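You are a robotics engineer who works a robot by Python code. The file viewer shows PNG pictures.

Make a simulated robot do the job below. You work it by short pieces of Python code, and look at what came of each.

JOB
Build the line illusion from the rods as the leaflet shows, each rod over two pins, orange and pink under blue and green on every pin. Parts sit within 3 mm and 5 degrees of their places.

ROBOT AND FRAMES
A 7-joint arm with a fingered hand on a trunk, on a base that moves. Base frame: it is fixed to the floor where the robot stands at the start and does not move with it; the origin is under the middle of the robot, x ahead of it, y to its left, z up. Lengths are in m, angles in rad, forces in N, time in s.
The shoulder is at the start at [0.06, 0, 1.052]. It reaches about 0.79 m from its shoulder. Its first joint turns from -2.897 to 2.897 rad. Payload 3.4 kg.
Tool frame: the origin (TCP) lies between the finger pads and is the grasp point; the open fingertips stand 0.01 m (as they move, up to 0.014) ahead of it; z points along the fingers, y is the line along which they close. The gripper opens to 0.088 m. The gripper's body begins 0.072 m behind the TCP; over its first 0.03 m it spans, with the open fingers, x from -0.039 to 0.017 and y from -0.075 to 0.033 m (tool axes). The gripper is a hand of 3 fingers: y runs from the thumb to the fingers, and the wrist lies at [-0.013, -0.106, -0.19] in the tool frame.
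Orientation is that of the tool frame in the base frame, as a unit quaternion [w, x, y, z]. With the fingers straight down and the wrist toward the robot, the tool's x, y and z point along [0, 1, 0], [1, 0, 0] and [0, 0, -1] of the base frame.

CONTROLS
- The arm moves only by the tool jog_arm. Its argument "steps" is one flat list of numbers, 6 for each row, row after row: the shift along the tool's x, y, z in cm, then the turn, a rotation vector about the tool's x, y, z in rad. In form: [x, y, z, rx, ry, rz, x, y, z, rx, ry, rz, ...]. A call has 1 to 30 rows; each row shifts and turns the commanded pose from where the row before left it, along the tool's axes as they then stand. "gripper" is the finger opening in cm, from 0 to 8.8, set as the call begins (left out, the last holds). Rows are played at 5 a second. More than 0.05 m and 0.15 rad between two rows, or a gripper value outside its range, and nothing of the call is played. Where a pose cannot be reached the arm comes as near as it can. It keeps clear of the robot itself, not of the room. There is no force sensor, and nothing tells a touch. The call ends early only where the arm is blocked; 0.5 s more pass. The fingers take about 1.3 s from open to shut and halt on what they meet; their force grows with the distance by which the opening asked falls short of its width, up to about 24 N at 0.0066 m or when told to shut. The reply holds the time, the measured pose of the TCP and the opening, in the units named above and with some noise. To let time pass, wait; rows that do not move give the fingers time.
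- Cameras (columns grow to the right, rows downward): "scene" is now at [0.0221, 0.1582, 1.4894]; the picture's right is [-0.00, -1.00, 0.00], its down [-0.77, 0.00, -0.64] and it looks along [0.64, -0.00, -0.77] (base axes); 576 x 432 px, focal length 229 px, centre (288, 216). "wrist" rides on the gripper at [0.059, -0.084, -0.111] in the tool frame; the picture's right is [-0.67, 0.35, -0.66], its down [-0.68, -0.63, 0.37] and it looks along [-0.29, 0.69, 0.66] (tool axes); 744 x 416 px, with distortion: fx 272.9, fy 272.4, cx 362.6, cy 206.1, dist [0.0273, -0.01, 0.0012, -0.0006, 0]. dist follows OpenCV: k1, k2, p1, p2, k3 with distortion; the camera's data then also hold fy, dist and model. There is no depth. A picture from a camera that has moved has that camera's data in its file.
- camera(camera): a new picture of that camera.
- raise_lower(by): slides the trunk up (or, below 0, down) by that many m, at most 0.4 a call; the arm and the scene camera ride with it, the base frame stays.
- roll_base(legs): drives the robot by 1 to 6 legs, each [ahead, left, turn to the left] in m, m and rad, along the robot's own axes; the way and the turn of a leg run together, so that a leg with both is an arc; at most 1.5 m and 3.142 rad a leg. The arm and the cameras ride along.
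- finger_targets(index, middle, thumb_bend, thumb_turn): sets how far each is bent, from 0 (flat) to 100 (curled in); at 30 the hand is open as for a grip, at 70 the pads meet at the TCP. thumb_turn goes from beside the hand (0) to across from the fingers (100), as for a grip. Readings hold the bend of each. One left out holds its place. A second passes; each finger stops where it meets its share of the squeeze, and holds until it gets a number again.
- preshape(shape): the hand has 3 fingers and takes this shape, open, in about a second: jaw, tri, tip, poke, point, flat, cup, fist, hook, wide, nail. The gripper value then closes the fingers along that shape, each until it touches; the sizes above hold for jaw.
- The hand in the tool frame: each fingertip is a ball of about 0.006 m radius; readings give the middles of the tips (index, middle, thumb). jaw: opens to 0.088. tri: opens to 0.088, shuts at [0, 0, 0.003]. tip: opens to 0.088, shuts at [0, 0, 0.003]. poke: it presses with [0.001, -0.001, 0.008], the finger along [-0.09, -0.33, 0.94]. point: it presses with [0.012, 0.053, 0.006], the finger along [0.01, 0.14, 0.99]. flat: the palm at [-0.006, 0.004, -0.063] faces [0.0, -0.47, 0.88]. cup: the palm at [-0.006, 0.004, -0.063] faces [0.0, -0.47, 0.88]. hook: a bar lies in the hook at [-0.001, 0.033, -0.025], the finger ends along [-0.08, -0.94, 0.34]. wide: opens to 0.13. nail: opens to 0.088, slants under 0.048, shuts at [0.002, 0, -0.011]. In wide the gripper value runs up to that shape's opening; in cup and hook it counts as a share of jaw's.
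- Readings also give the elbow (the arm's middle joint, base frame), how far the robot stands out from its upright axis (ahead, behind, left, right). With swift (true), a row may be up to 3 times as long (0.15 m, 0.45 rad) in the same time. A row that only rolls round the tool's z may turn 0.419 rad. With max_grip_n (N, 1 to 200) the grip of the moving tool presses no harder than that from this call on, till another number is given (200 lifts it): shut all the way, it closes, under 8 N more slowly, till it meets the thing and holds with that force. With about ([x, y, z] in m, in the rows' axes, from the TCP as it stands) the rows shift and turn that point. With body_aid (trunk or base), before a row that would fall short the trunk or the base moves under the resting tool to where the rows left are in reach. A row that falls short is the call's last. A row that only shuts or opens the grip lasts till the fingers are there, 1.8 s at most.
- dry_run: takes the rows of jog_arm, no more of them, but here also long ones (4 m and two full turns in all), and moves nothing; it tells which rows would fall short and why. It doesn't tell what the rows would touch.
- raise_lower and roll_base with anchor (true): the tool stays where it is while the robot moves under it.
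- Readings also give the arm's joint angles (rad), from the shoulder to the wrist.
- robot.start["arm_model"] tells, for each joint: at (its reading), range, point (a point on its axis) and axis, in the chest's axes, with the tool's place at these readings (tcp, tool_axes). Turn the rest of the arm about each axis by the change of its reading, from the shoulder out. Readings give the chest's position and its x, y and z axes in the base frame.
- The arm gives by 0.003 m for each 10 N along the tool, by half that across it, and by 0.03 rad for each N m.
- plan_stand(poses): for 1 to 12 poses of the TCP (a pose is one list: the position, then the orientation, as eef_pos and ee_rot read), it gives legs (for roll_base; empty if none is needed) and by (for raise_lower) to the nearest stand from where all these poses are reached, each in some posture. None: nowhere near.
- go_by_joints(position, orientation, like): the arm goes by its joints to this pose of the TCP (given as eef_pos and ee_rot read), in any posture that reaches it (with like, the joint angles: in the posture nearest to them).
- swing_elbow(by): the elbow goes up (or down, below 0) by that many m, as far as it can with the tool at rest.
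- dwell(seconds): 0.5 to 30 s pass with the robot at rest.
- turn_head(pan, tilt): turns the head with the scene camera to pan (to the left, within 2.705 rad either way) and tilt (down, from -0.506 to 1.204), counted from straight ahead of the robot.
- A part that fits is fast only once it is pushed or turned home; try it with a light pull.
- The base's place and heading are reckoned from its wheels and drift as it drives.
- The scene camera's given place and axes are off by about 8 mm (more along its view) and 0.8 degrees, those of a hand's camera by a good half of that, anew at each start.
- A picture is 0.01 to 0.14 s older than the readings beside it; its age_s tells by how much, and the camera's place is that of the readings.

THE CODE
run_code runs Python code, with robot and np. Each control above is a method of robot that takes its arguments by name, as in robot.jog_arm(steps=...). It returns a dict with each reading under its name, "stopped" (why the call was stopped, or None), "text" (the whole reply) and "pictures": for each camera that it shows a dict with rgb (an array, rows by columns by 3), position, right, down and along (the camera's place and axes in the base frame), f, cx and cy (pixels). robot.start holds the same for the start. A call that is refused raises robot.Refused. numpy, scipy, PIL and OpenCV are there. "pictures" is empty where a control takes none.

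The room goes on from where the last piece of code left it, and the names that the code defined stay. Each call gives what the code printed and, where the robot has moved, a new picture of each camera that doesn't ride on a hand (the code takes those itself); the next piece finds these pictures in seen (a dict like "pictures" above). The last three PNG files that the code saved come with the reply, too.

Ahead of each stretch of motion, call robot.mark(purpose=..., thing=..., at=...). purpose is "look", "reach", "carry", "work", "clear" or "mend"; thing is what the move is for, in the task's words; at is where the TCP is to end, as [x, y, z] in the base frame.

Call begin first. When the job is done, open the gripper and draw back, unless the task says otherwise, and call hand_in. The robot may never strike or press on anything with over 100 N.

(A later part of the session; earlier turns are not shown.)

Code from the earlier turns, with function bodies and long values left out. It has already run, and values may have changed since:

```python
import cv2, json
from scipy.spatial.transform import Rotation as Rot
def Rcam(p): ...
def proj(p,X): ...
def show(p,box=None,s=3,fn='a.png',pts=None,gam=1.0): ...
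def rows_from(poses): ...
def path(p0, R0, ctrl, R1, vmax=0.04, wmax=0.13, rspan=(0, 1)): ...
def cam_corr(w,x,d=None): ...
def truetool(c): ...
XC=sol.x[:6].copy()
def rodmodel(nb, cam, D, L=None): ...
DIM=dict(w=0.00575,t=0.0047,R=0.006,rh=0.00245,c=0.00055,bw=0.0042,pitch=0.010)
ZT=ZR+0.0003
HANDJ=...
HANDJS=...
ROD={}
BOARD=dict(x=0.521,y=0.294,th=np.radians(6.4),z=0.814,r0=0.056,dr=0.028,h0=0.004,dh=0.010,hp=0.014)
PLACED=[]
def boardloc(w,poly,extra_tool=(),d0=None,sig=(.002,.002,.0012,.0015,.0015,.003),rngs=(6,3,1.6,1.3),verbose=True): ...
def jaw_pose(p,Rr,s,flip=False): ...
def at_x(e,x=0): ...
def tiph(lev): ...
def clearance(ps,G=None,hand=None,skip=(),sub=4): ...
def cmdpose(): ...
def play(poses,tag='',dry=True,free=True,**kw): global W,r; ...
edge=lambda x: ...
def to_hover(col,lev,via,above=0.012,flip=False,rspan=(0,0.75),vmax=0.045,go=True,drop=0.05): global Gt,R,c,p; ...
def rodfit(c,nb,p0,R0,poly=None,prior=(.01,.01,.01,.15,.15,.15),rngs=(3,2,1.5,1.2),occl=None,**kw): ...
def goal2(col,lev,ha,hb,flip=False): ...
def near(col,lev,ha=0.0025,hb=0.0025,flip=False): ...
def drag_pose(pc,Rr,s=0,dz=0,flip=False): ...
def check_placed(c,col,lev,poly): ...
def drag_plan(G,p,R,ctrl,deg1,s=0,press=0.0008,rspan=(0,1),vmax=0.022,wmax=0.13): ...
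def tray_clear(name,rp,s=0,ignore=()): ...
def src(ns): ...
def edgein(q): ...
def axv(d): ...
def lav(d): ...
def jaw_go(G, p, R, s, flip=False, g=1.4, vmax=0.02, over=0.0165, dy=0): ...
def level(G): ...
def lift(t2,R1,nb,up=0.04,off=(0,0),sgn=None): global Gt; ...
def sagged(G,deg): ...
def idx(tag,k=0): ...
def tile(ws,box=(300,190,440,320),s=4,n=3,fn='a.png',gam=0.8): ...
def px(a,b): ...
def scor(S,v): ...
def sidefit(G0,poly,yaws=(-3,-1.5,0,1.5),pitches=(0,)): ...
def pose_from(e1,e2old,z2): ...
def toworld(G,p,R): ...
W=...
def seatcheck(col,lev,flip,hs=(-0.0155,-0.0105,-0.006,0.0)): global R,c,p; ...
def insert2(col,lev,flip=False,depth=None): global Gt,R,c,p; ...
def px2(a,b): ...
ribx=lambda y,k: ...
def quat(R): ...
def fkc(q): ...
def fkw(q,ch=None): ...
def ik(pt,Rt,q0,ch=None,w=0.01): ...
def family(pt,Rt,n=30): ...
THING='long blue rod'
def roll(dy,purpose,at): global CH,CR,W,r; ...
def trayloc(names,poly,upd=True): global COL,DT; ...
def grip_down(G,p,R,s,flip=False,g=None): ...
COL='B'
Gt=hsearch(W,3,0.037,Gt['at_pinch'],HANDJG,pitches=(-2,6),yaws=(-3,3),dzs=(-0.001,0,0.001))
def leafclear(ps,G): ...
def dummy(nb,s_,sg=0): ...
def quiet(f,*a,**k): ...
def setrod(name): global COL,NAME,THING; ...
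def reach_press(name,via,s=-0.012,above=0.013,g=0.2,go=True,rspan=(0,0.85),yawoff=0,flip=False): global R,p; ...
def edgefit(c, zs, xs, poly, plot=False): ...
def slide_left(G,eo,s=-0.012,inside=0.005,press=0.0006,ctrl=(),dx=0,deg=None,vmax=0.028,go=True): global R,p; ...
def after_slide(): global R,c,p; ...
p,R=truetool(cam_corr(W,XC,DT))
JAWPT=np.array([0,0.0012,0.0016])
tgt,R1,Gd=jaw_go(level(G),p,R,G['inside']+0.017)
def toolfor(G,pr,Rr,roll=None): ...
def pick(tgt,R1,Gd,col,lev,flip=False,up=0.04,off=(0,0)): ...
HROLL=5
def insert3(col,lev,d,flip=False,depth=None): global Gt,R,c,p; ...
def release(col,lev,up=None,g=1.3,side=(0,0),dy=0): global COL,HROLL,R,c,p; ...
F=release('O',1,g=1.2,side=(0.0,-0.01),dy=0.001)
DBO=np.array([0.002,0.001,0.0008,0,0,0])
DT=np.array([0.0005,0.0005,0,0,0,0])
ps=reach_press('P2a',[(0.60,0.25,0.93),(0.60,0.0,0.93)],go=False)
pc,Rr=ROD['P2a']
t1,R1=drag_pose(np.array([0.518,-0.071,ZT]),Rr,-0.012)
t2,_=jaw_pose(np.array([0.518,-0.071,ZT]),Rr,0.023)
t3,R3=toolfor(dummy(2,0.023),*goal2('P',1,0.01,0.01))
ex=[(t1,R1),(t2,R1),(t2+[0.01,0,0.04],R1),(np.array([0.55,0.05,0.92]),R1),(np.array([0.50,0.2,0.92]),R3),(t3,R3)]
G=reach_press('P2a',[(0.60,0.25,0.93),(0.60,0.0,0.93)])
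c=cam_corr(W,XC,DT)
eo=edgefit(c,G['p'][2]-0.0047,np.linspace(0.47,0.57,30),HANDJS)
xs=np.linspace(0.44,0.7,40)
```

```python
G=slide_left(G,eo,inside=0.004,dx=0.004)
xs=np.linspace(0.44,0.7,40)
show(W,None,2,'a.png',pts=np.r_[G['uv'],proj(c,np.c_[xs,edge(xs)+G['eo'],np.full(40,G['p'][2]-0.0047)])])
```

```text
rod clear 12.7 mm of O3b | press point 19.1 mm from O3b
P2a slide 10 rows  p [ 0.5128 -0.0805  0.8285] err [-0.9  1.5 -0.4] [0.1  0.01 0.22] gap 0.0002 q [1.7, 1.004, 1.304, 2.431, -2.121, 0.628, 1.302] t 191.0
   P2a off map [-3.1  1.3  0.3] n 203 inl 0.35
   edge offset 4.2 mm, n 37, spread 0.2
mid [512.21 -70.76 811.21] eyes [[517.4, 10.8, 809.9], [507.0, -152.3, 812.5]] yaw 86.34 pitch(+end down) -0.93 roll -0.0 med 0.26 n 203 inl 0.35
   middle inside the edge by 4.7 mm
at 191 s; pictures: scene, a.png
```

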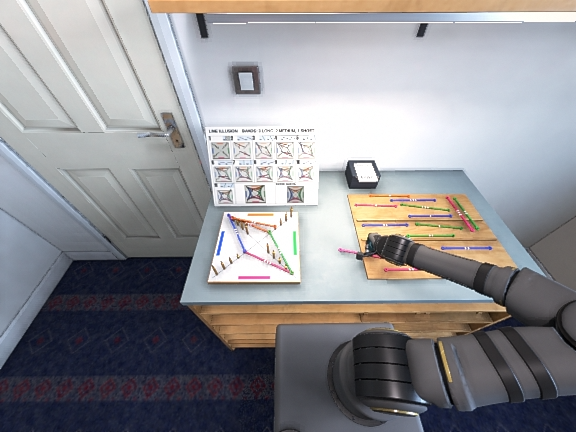

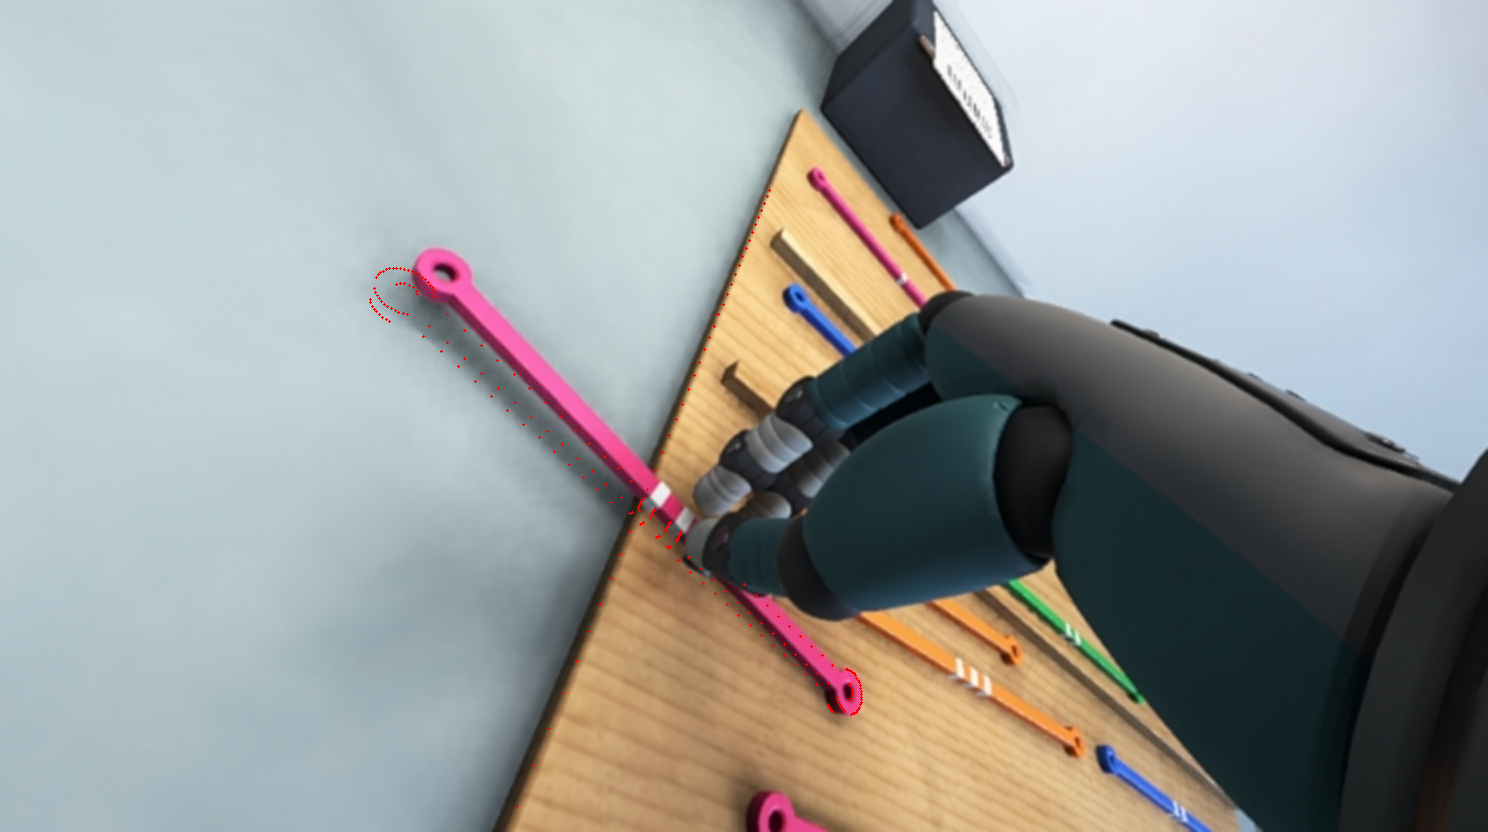

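```python
def relrod(name,poly,zs=0.002,yaws=(0,-2.5,2.5,-5,5,-7.5,7.5)):
    c=cam_corr(W,XC,DT);p,R=truetool(c);nb=int(name[1]);best=None;p0,R0=ROD[name]
    for ya in yaws:
        Q=Rot.from_euler('z',ya,degrees=True).as_matrix()
        for dy in(0,-0.002,0.002,-0.004,0.004):
            F=rodfit(c,nb,p0+R0[:,1]*dy,Q@R0,poly,prior=(.01,.01,zs*.3,.002,.001,.15),rngs=(5,3,2,1.3))
            if best is None or F['inl']*F['n']>best['inl']*best['n']+3: best=F
        if best['inl']>0.85: break
    print('  ',name,'off map',((best['p']-ROD[name][0])*1000).round(1),'n',best['n'],'inl %.2f'%best['inl'])
    return best,p,R
G=after_slide()
show(W,None,2,'a.png',pts=np.r_[G['uv'],proj(c,np.c_[xs,edge(xs)+G['eo'],np.full(40,G['p'][2]-0.0047)])])
```

```text
P2a off map [ 2.1 -0.   1.1] n 192 inl 0.98
   edge offset 4.6 mm, n 37, spread 0.2
mid [517.38 -72.15 811.94] eyes [[527.5, 9.0, 812.1], [507.3, -153.3, 811.8]] yaw 82.90 pitch(+end down) 0.10 roll -1.0 med 0.11 n 192 inl 0.98
   middle inside the edge by 7.1 mm
at 191 s; pictures: a.png
```

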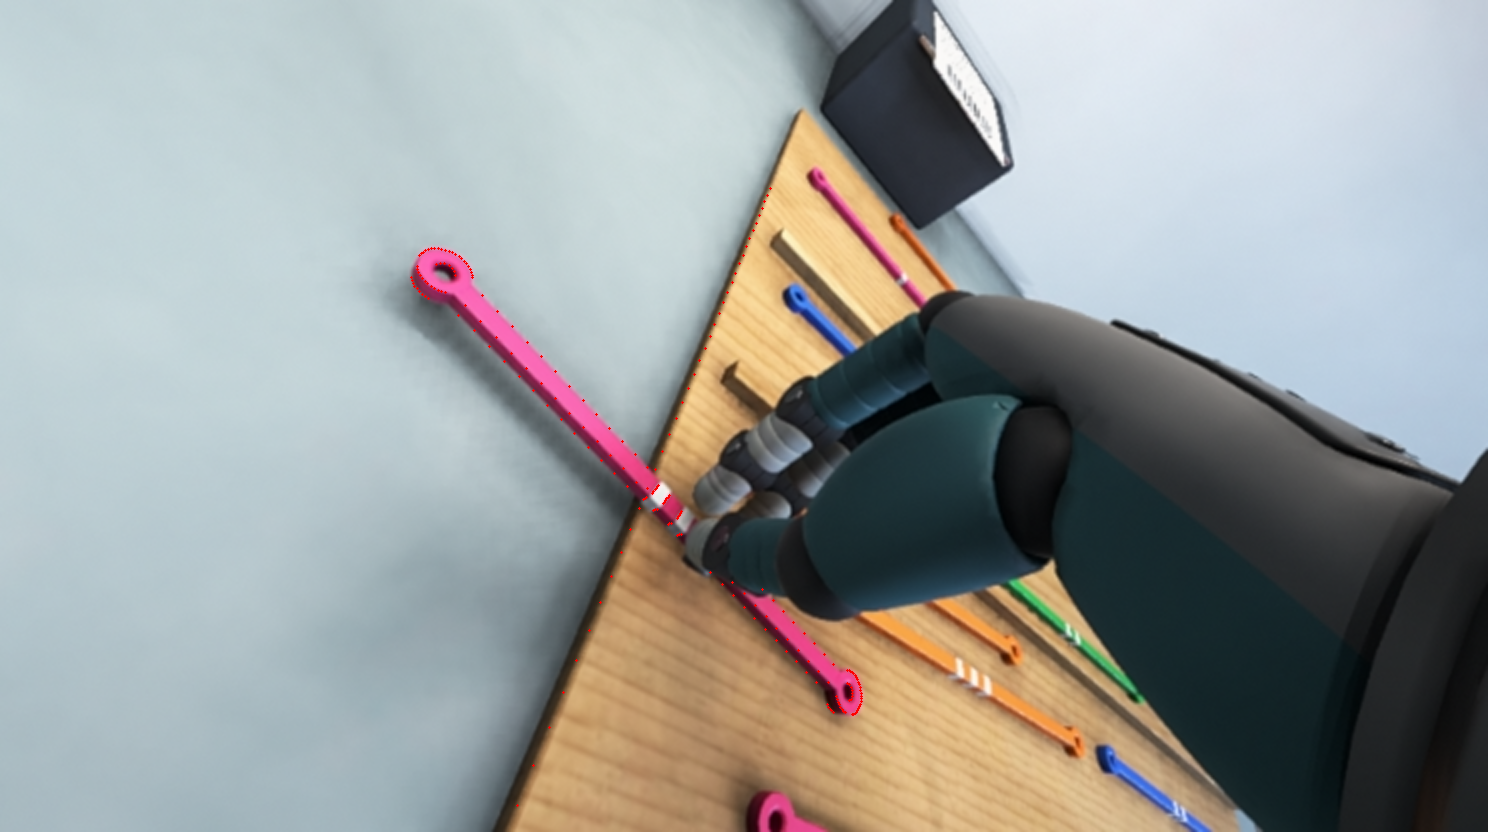

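```python
def grip_s(G,margin=0.0):
    x=G['R'][:,0];al=np.radians(6.2-(np.degrees(np.arctan2(x[1],x[0]))-90))
    return G['inside']/np.cos(al)+0.0104+0.013*np.tan(al)+0.007/np.cos(al)+margin
def left_pick(G,col,lev,flip=False,margin=0.0005,off=(0,0.005),smin=0):
    global tgt,R1,Gd
    tgt,R1,Gd=jaw_go(level(G),p,R,max(smin,grip_s(G,margin)))
    a=at_x(Gd['eyes']);assert Gd['inl']>0.7 and abs(a[1]-JAWPT[1])<0.003 and abs(a[2]-JAWPT[2])<0.002,'check'
    pick(tgt,R1,Gd,col,lev,flip,off=off)
left_pick(G,'P',1,off=(0.008,0.005))
via=[(0.55,0.03,0.92),(0.51,0.17,0.93)]
ps=to_hover('P',1,via,above=0.011,go=False,drop=0.03)
show(W,None,2,'a.png',pts=Gt['uv'])
```

```text
jaw down 5 rows  p [ 0.5203 -0.046   0.8131] err [ 0.6 -2.3 -0.4] [-0.33  0.06 -0.33] gap 0.0111 q [1.534, 1.091, 1.271, 2.44, -2.248, 0.827, 1.536] t 192.4
   at pinch [0.  0.9 2.6] inl 0.95 146
mid [-27.74   0.8    2.64] eyes [[54.0, 1.2, 2.6], [-109.5, 0.4, 2.7]] yaw 0.28 pitch(+end down) -0.05 roll 0.9 med 0.14 n 146 inl 0.95
close 4 rows  p [ 0.5214 -0.046   0.8128] err [ 1.7 -2.2  0.3] [-0.33  0.06 -0.29] gap 0.0059 q [1.529, 1.096, 1.265, 2.438, -2.253, 0.829, 1.538] t 193.7
mid [-27.62   4.37   1.95] eyes [[53.9, -0.1, 5.6], [-109.2, 8.8, -1.7]] yaw -3.12 pitch(+end down) 2.58 roll -4.4 med 0.18 n 148 inl 0.72
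    at pinch [0.  2.9 3.2]
lift 4 rows  p [ 0.5283 -0.0407  0.8527] err [ 0.6 -1.9  0.2] [-0.32 -0.06 -0.21] gap 0.0064 q [1.566, 0.997, 1.412, 2.428, -2.039, 0.808, 1.452] t 195.1
mid [-27.48   4.13   1.81] eyes [[54.0, -1.8, 3.1], [-109.0, 10.0, 0.5]] yaw -4.15 pitch(+end down) 0.93 roll -2.8 med 0.14 n 148 inl 0.97
    at pinch [0.  2.1 2.3]
  clearance hand 20.9 mm SE4 0 8 | rod 10.0 mm (np.str_('SE2'), 11)
  rows 12 yaw -12.3
every row is in reach
fingertips at the last pose, as now bent (base frame): [[0.455, 0.297, 0.861], [0.453, 0.283, 0.861], [0.44, 0.295, 0.862]]
at 195 s; pictures: scene, a.png
```

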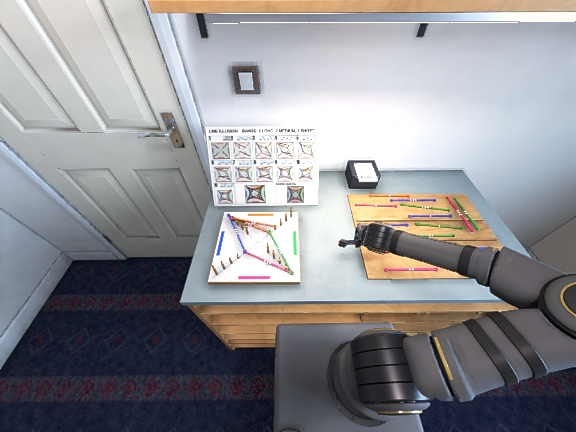

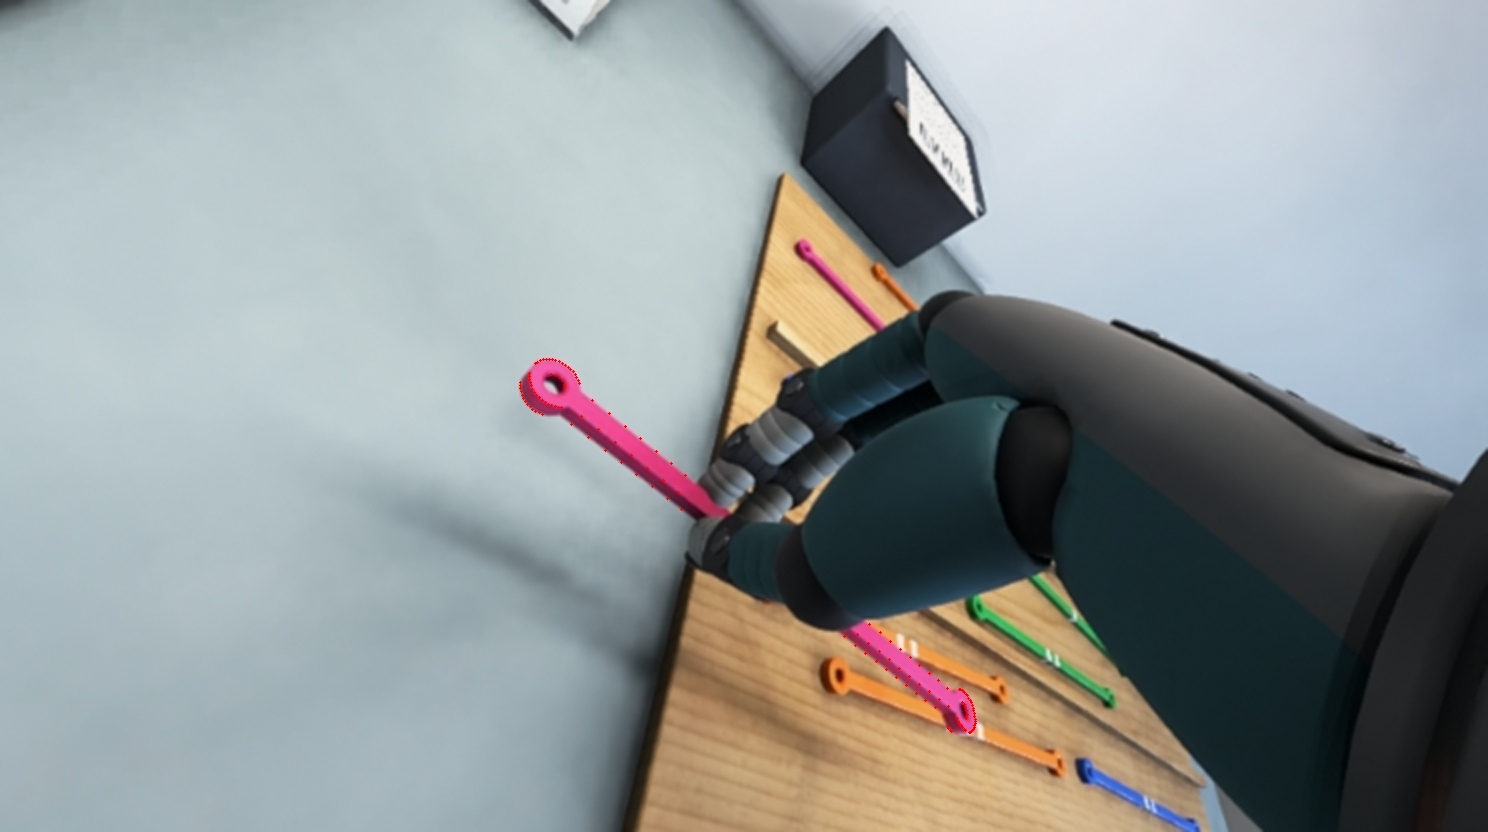

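```python
d=to_hover('P',1,via,above=0.011,drop=0.03)
assert Gt['inl']>0.6 and abs(d[:,:2]).max()<8
d=near('P',1,0.0035,0.0035)
show(W,(180,100,560,416),4,'a.png',pts=np.r_[Gt['uv'],c['uvb']],gam=0.7)
```

```text
clearance hand 20.9 mm SE4 0 8 | rod 10.0 mm (np.str_('SE2'), 11)
  rows 12 yaw -12.3
P1 hover 12 rows  p [0.4468 0.2934 0.8624] err [ 0.7 -0.2 -1.5] [-0.13  0.23 -0.03] gap 0.0057 q [0.122, 0.956, 1.248, 2.035, -1.688, 1.393, 2.234] t 198.7
mid [-27.56   2.26  -0.11] eyes [[54.1, 0.0, 3.5], [-109.2, 4.5, -3.7]] yaw -1.57 pitch(+end down) 2.53 roll -3.7 med 0.15 n 151 inl 0.93
    at pinch [0.  1.5 1.1]
  board d [ 1.8  1.3  1.8 -1.6  0.7 -3.7] n 301 med 0.14 inl 0.95
  eye-pin (along, across, underside over tip) +end [-0.3 -2.1 10.4]  -end [-0.3  5.8 14.6]
P1 near 2 rows  p [0.4465 0.2931 0.8557] err [-2.3 -1.4 -0.3] [ 0.24 -0.14 -0.01] gap 0.0057 q [0.154, 0.979, 1.248, 2.068, -1.747, 1.354, 2.232] t 199.6
mid [-27.57   2.37   0.08] eyes [[54.1, 0.3, 3.8], [-109.2, 4.5, -3.7]] yaw -1.49 pitch(+end down) 2.63 roll -3.7 med 0.18 n 151 inl 0.91
    at pinch [0.  1.7 1.3]
  board d [ 2.5  1.2  0.6 -0.5  1.5 -3.7] n 292 med 0.13 inl 0.93
  eye-pin (along, across, underside over tip) +end [-0.4 -0.2  3.2]  -end [-0.6  0.6  4. ]
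at 200 s; pictures: scene, a.png
```

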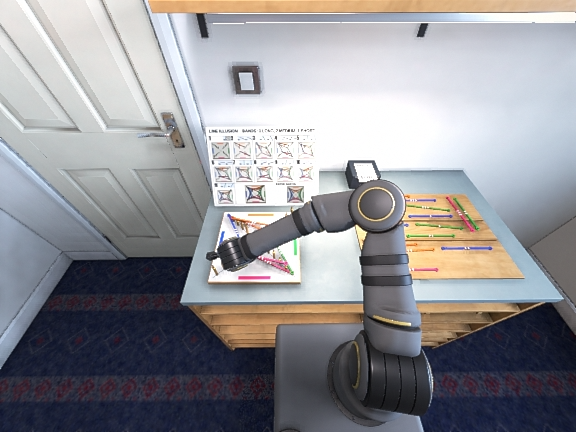

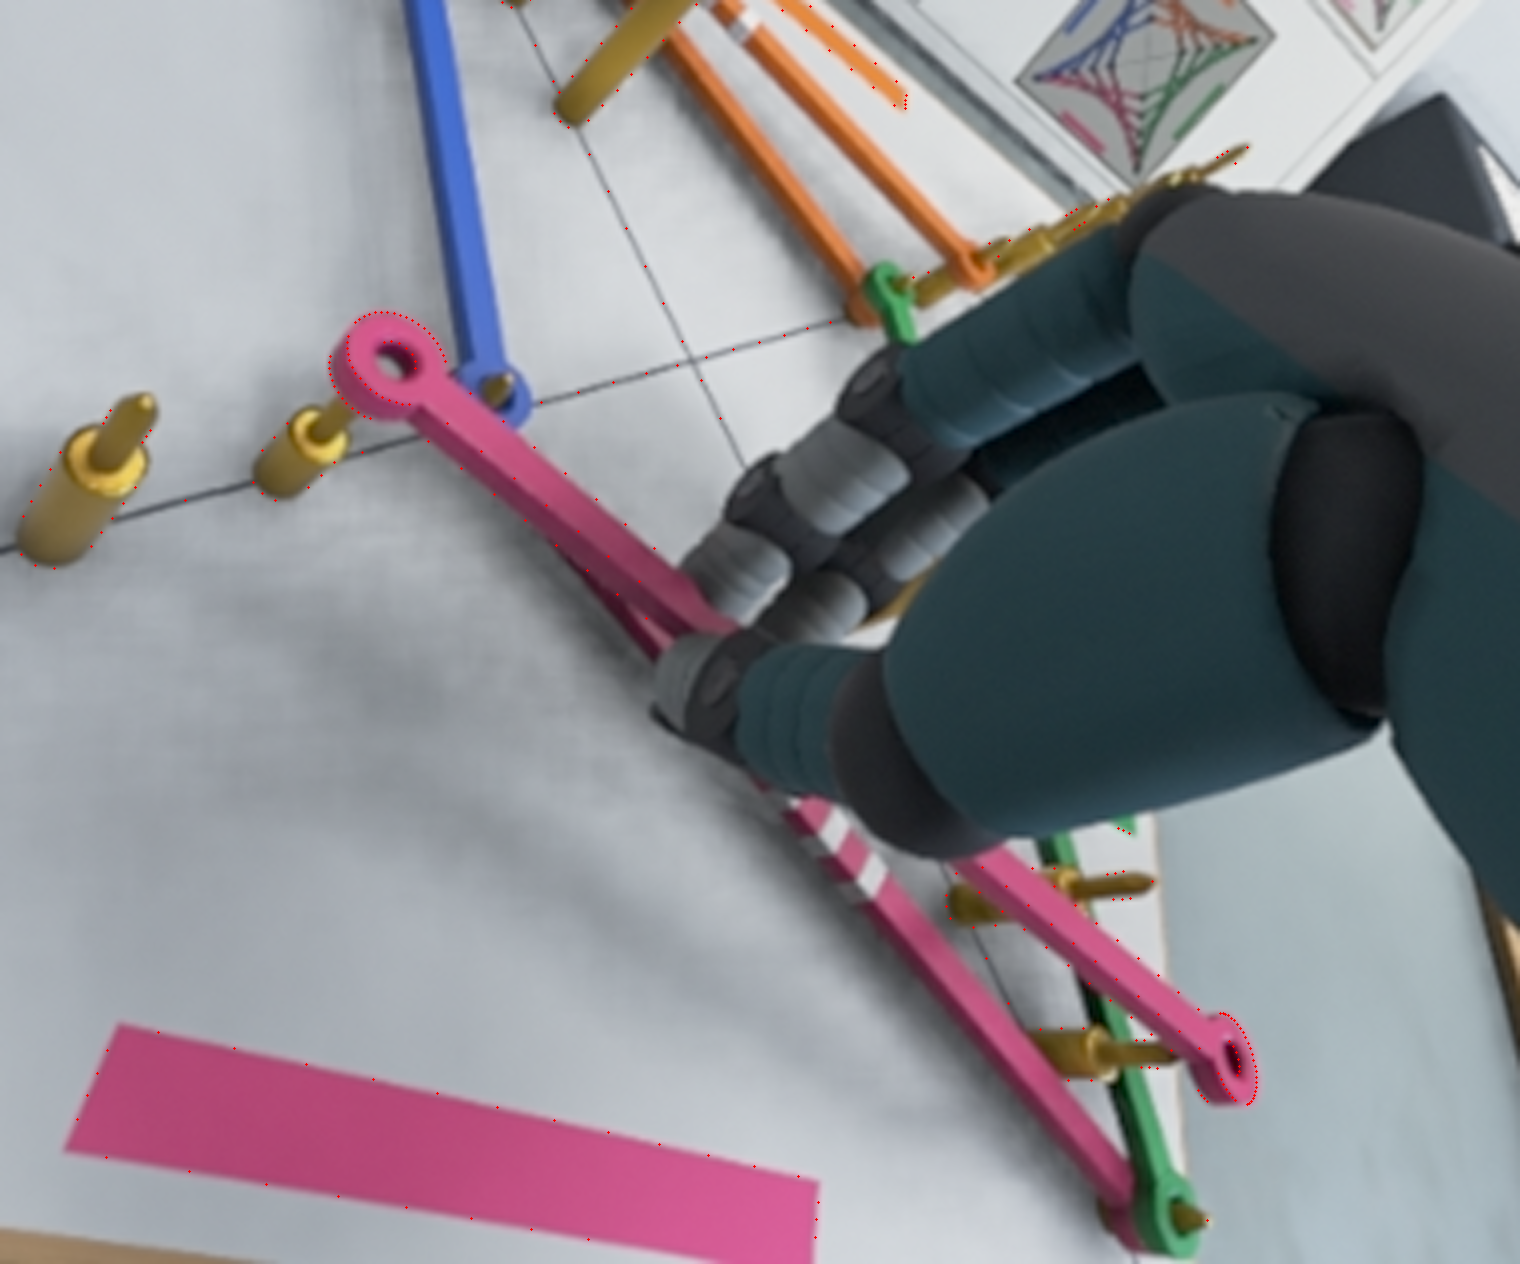

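```python
def finish(col,lev,d,flip=False,side=(0,-0.008),g=1.3,depth=None,dy=0):
    d,G=insert3(col,lev,d,flip,depth)
    show(W,(120,40,580,416),3,'a.png',pts=np.r_[G['uv'],c['uvb']],gam=0.7)
    ok=G['inl']>0.6 and np.linalg.norm(d[:,:2],axis=1).max()<1.7 and d[:,2].max()<-3.5
    if not ok: print('NOT released');return d,G
    F=release(col,lev,g=g,side=side,dy=dy);show(W,None,2,'b.png',pts=F['uv']);return d,G
d,G=finish('P',1,d,side=(0.004,-0.008))
```

```text
P1 insert 6 rows  p [0.4472 0.2935 0.8413] err [-1.5 -1.  -1. ] [-0.24  0.23 -0.49] gap 0.0056 q [0.133, 1.0, 1.206, 2.073, -1.794, 1.335, 2.267] t 201.1
  board d [ 2.2  1.8  1.3  0.2  2.2 -4.9] n 269 med 0.13 inl 0.93
   inl 0.90 n 125
  eye-pin (along, across, underside over tip) +end [  0.5   0.2 -10.3]  -end [  0.2  -0.5 -10.4]
  clearance hand 21.5 mm P0 3 0 
release 5 rows  p [0.4513 0.2847 0.8937] err [ 0.5 -1.5 -0.2] [ 0.11  0.33 -0.1 ] gap 0.0137 q [0.26, 0.895, 1.363, 2.096, -1.667, 1.354, 2.154] t 203.3
  board d [ 1.4  1.7  0.6 -2.9 -0.1 -4. ] n 288 med 0.14 inl 0.94
  placed P 1 eye errors mm [[0.5, -0.5, 1.0], [0.3, 0.3, 1.0]] n 185 inl 0.90
at 203 s; pictures: scene, a.png, b.png
```

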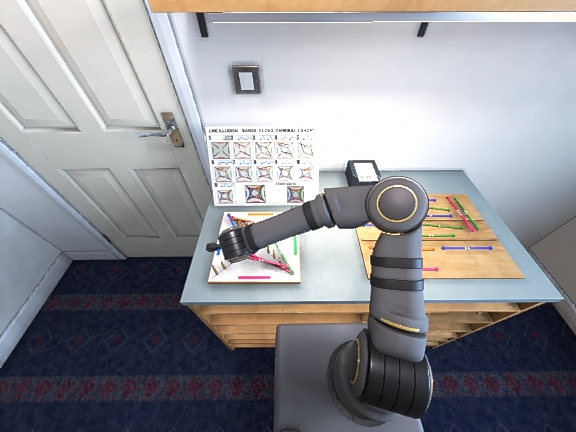

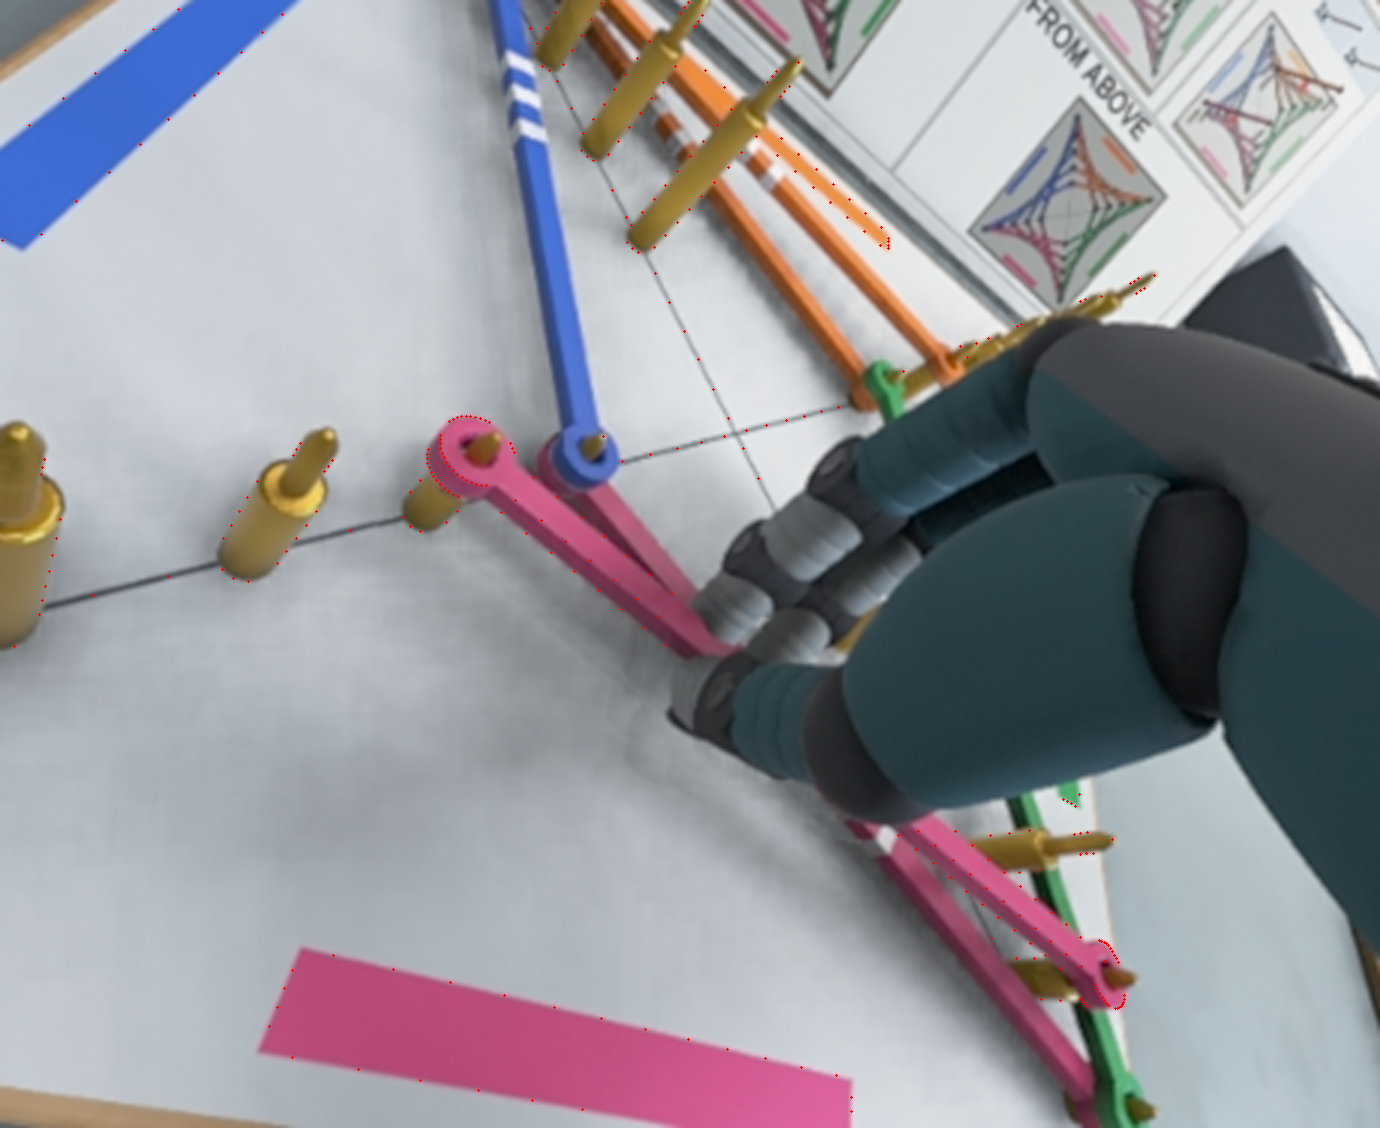

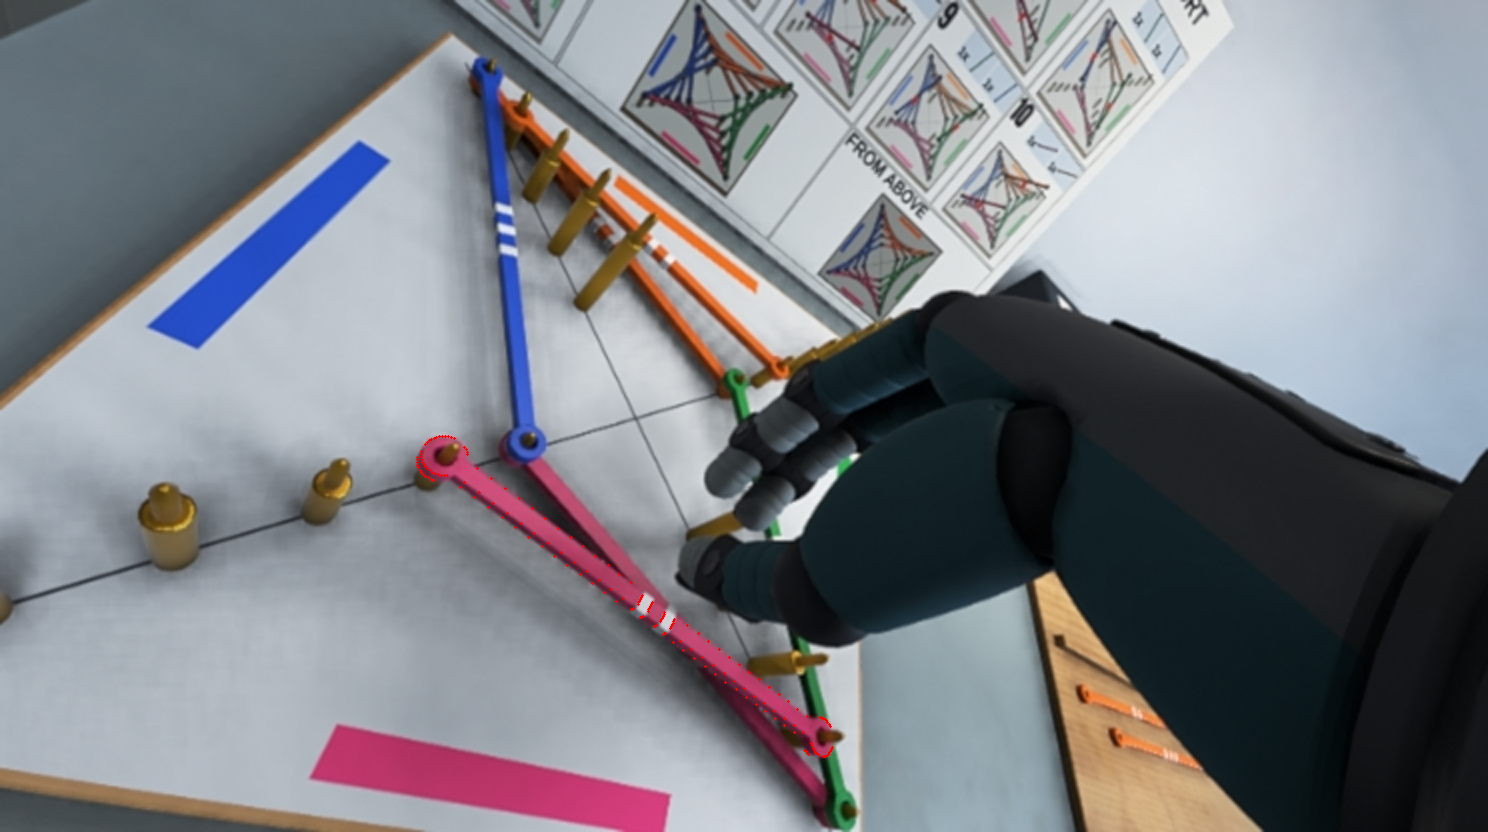

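```python
def roundtest(name,via,goalxy,col,lev,flip,via2):
    ps=reach_press(name,via,go=False);pc,Rr=ROD[name];nb=int(name[1])
    t1,R1=drag_pose(np.r_[goalxy,ZT],Rr,-0.012);t2,_=jaw_pose(np.r_[goalxy,ZT],Rr,0.024)
    t3,R3=toolfor(dummy(nb,0.024),*goal2(col,lev,0.01,0.01,flip));t4,_=toolfor(dummy(nb,0.024),*goal2(col,lev,-0.01,-0.01,flip))
    ex=path(t2+[0,0,0.04],R1,[np.array(v) for v in via2]+[t3+[0,0,0.04],t3],R3,vmax=0.15,wmax=0.5,rspan=(0,0.75))
    al=ps[::3]+[ps[-1],(t1,R1),(t2,R1)]+ex+[(t4,R3)]
    print(len(al),robot.dry_run(steps=rows_from(al))['text'][:260])
via1=[(0.48,0.22,0.93),(0.62,0.02,0.93)];via=[(0.62,0.04,0.93),(0.55,0.2,0.94)]
roundtest('B2a',via1,(0.64,-0.058),'B',1,False,via)
```

```text
clearance hand 18.8 mm SE4 3 1 
16 every row is in reach
fingertips at the last pose, as now bent (base frame): [[0.667, -0.172, 0.829], [0.668, -0.186, 0.829], [0.643, -0.18, 0.83]]
17 every row is in reach
fingertips at the last pose, as now bent (base frame): [[0.504, 0.376, 0.84], [0.517, 0.38, 0.84], [0.517, 0.354, 0.841]]
at 203 s; pictures: scene
```

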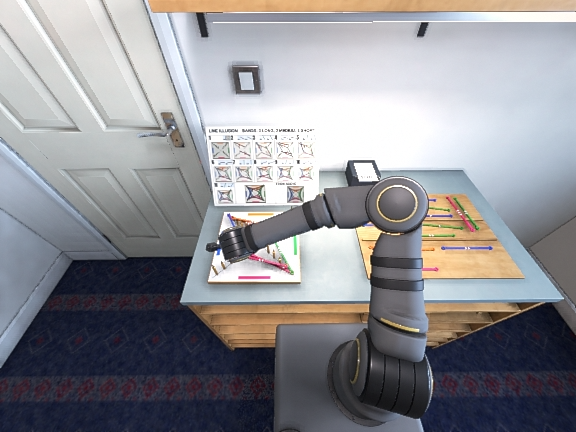

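```python
G=reach_press('B2a',via1)
c=cam_corr(W,XC,DT);zs=G['p'][2]-0.0047;eo=edgefit(c,zs,np.linspace(0.59,0.69,30),HANDJS)
xs=np.linspace(0.5,0.8,40);ys=np.linspace(-0.25,-0.065,30)
print('to rib',(ribx(G['eyes'][:,1],1)-G['eyes'][:,0])*1000)
show(W,None,2,'a.png',pts=np.r_[G['uv'],proj(c,np.c_[xs,edge(xs)+eo,np.full(40,zs)]),proj(c,np.c_[ribx(ys,1),ys,np.full(30,zs)])])
```

```text
clearance hand 18.8 mm SE4 3 1 
B2a hover 15 rows  p [ 0.6561 -0.1789  0.8325] err [ 0.6 -0.8 -0.1] [-0.31  0.22  0.05] gap 0.0 q [1.433, 1.344, 1.302, 1.639, -1.508, 0.654, 0.25] t 207.5
   B2a off map [-1.3  2.5  0.4] n 206 inl 0.99
mid [ 654.65 -164.13  811.31] eyes [[645.4, -82.9, 811.4], [663.9, -245.4, 811.2]] yaw 96.48 pitch(+end down) 0.09 roll -1.7 med 0.12 n 206 inl 0.99
   edge offset 2.2 mm, n 26, spread 0.1
to rib [19.8813 19.2869]
at 207 s; pictures: scene, a.png
```

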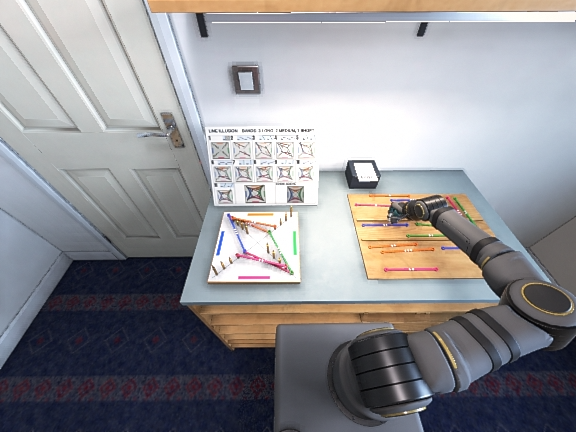

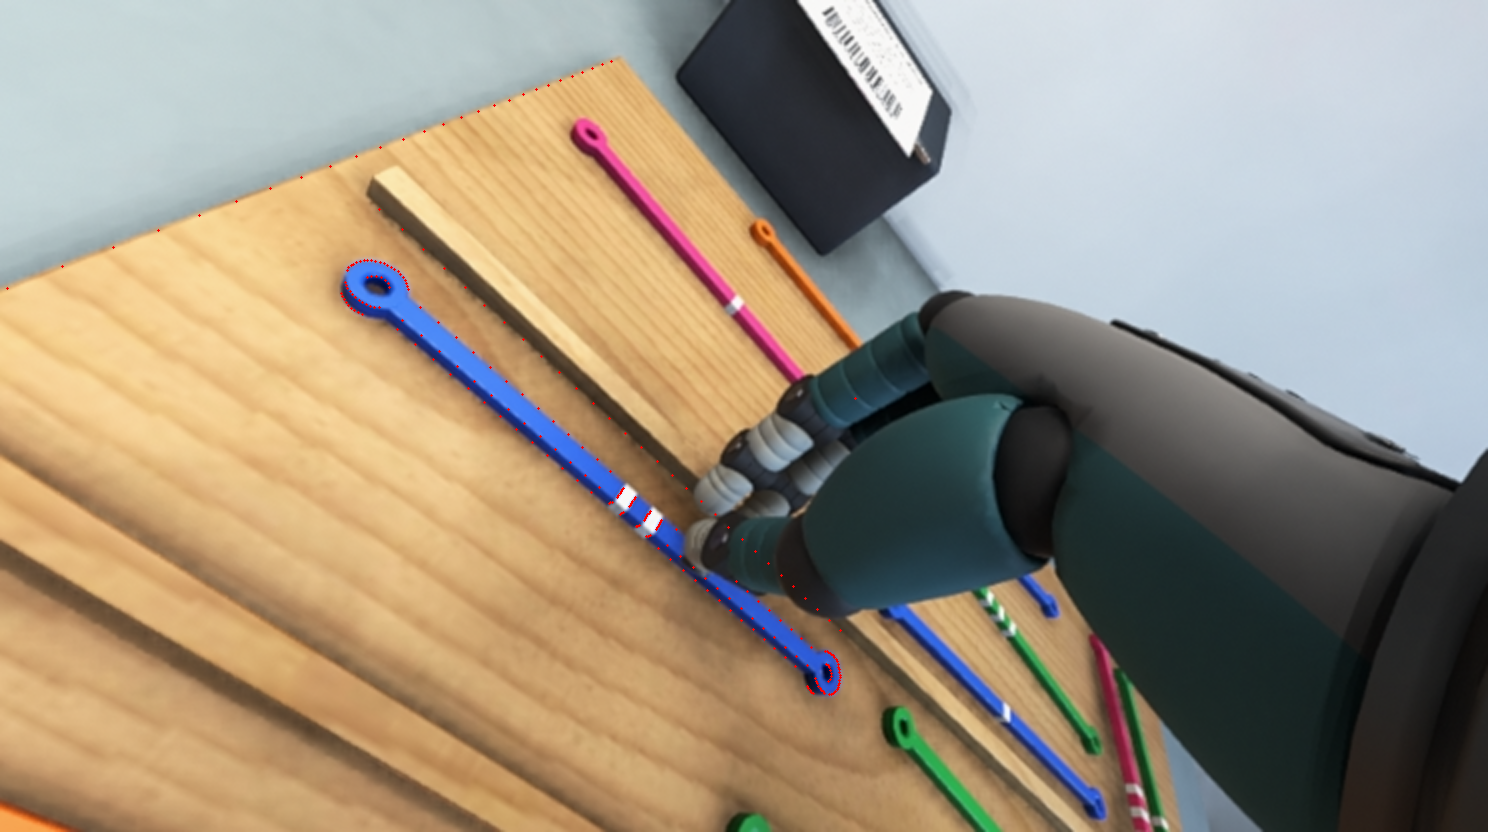

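```python
G=slide_left(G,eo,inside=0.0035,dx=-0.004)
show(W,None,2,'a.png',pts=np.r_[G['uv'],proj(c,np.c_[xs,edge(xs)+G['eo'],np.full(40,G['p'][2]-0.0047)])])
```

```text
rod clear 29.1 mm of G1 | press point 71.2 mm from G2a
B2a slide 10 rows  p [ 0.6373 -0.067   0.8282] err [-1.2  0.9 -0.3] [ 0.19 -0.26 -0.14] gap 0.0009 q [1.321, 1.26, 1.279, 1.904, -1.836, 0.684, 0.798] t 209.9
   B2a off map [ 0.8 -3.5 -0.6] n 195 inl 0.37
   edge offset 2.6 mm, n 30, spread 0.2
mid [639.33 -61.37 810.26] eyes [[634.5, 20.2, 810.3], [644.2, -143.0, 810.3]] yaw 93.42 pitch(+end down) -0.00 roll -0.0 med 0.24 n 195 inl 0.37
   middle inside the edge by 7.5 mm
at 210 s; pictures: scene, a.png
```

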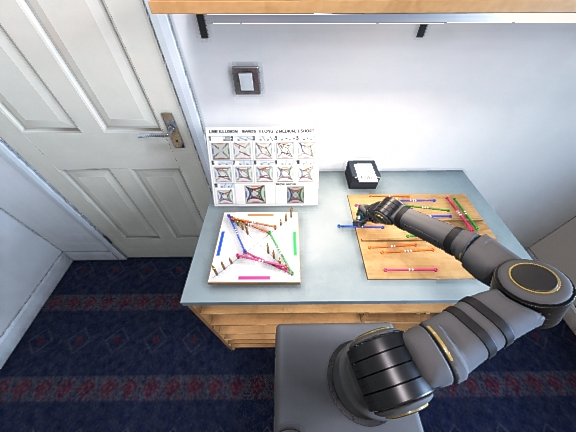

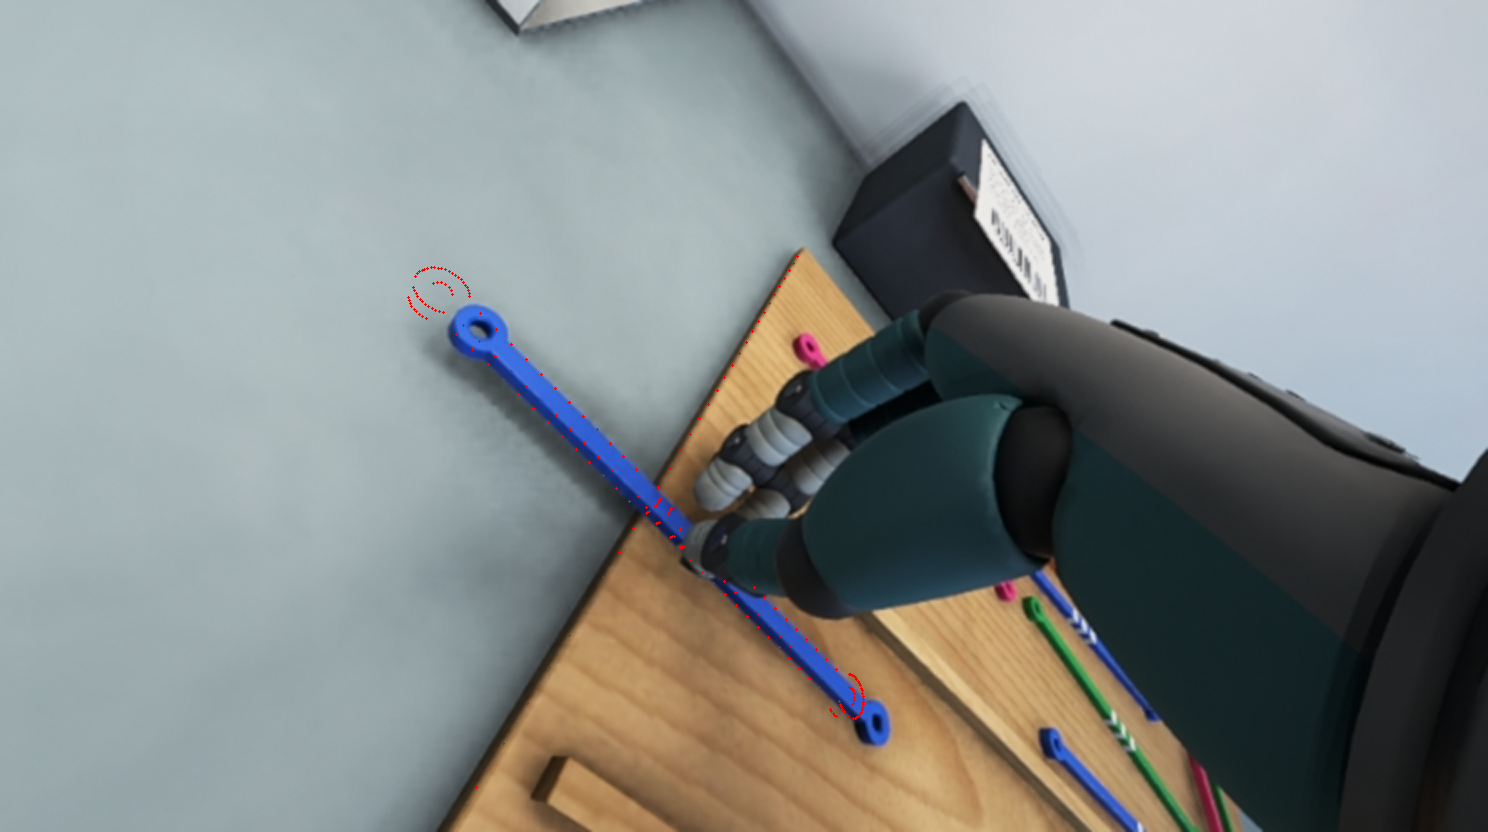

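```python
def coarse(c,nb,p0,R0,poly,dxs,dys,yaws,top=4):
    # quick edge score over planar shifts of a lying rod
    img=c['rgb'].astype(np.float32);bl=cv2.GaussianBlur(img,(0,0),1.5);gx=cv2.Sobel(bl,cv2.CV_32F,1,0);gy=cv2.Sobel(bl,cv2.CV_32F,0,1)
    msk=np.ones(img.shape[:2],np.uint8);cv2.fillPoly(msk,[poly.astype(np.int32)],0)
    Pt,T,K=rodmodel(nb,R0.T@(c['position']-p0),DIM);wk=np.where(K>=2,1.5,1.0);Rc=Rcam(c);cand=[]
    for ya in yaws:
        Rq=Rot.from_euler('z',ya,degrees=True).as_matrix()@R0;X0=Pt@Rq.T;T0=T@Rq.T*1e-4
        for dx in dxs:
            for dy in dys:
                q0=p0+Rq[:,0]*dx+R0[:,1]*dy;X=X0+q0
                Xc=(np.r_[X,X+T0]-c['position'])@Rc;q=Xc[:,:2]/Xc[:,2:];r2=(q**2).sum(1)[:,None];q=q*(1+0.0273*r2-0.01*r2*r2)*272.7+[362.6,206.1]
                uv=q[:len(X)];t=q[len(X):]-uv;t/=np.linalg.norm(t,axis=1)[:,None]
                i=np.round(uv).astype(int);ok=(i[:,0]>=0)&(i[:,0]<744)&(i[:,1]>=0)&(i[:,1]<416);i=i[ok];t=t[ok]
                g=np.linalg.norm(-gx[i[:,1],i[:,0]]*t[:,1:]+gy[i[:,1],i[:,0]]*t[:,:1],axis=1)
                cand.append(((np.sqrt(np.minimum(g,200))*msk[i[:,1],i[:,0]]*wk[ok]).sum(),q0,Rq))
    cand.sort(key=lambda x:-x[0]);return cand[:top]
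def relrod(name,poly,zs=0.002):
    c=cam_corr(W,XC,DT);p,R=truetool(c);nb=int(name[1]);p0,R0=ROD[name]
    best=rodfit(c,nb,p0,R0,poly,prior=(.01,.01,zs*.3,.002,.001,.15),rngs=(5,3,2,1.3))
    for dxs in(np.arange(-0.006,0.0061,0.0015),np.arange(-0.045,0.0061,0.0015)):
        if best['inl']>0.85: break
        for sc,q,Rq in coarse(c,nb,p0,R0,poly,dxs,np.arange(-0.006,0.0061,0.0012),np.arange(-10,10.1,1)):
            F=rodfit(c,nb,q,Rq,poly,prior=(.01,.01,zs*.3,.002,.001,.15),rngs=(4,3,2,1.3))
            if F['inl']*F['n']>best['inl']*best['n']+3: best=F
    print('  ',name,'off map',((best['p']-ROD[name][0])*1000).round(1),'n',best['n'],'inl %.2f'%best['inl'])
    return best,p,R
G=after_slide();print(grip_s(G))
show(W,None,2,'a.png',pts=np.r_[G['uv'],proj(c,np.c_[xs,edge(xs)+G['eo'],np.full(40,G['p'][2]-0.0047)])])
```

```text
B2a off map [  0.2 -15.8   1.3] n 181 inl 0.95
   edge offset 3.2 mm, n 27, spread 0.2
mid [638.81 -73.6  812.15] eyes [[633.9, 8.0, 812.3], [643.7, -155.2, 812.0]] yaw 93.42 pitch(+end down) 0.14 roll -1.6 med 0.15 n 181 inl 0.95
   middle inside the edge by 20.3 mm
0.0383428834373528
at 210 s; pictures: a.png
```

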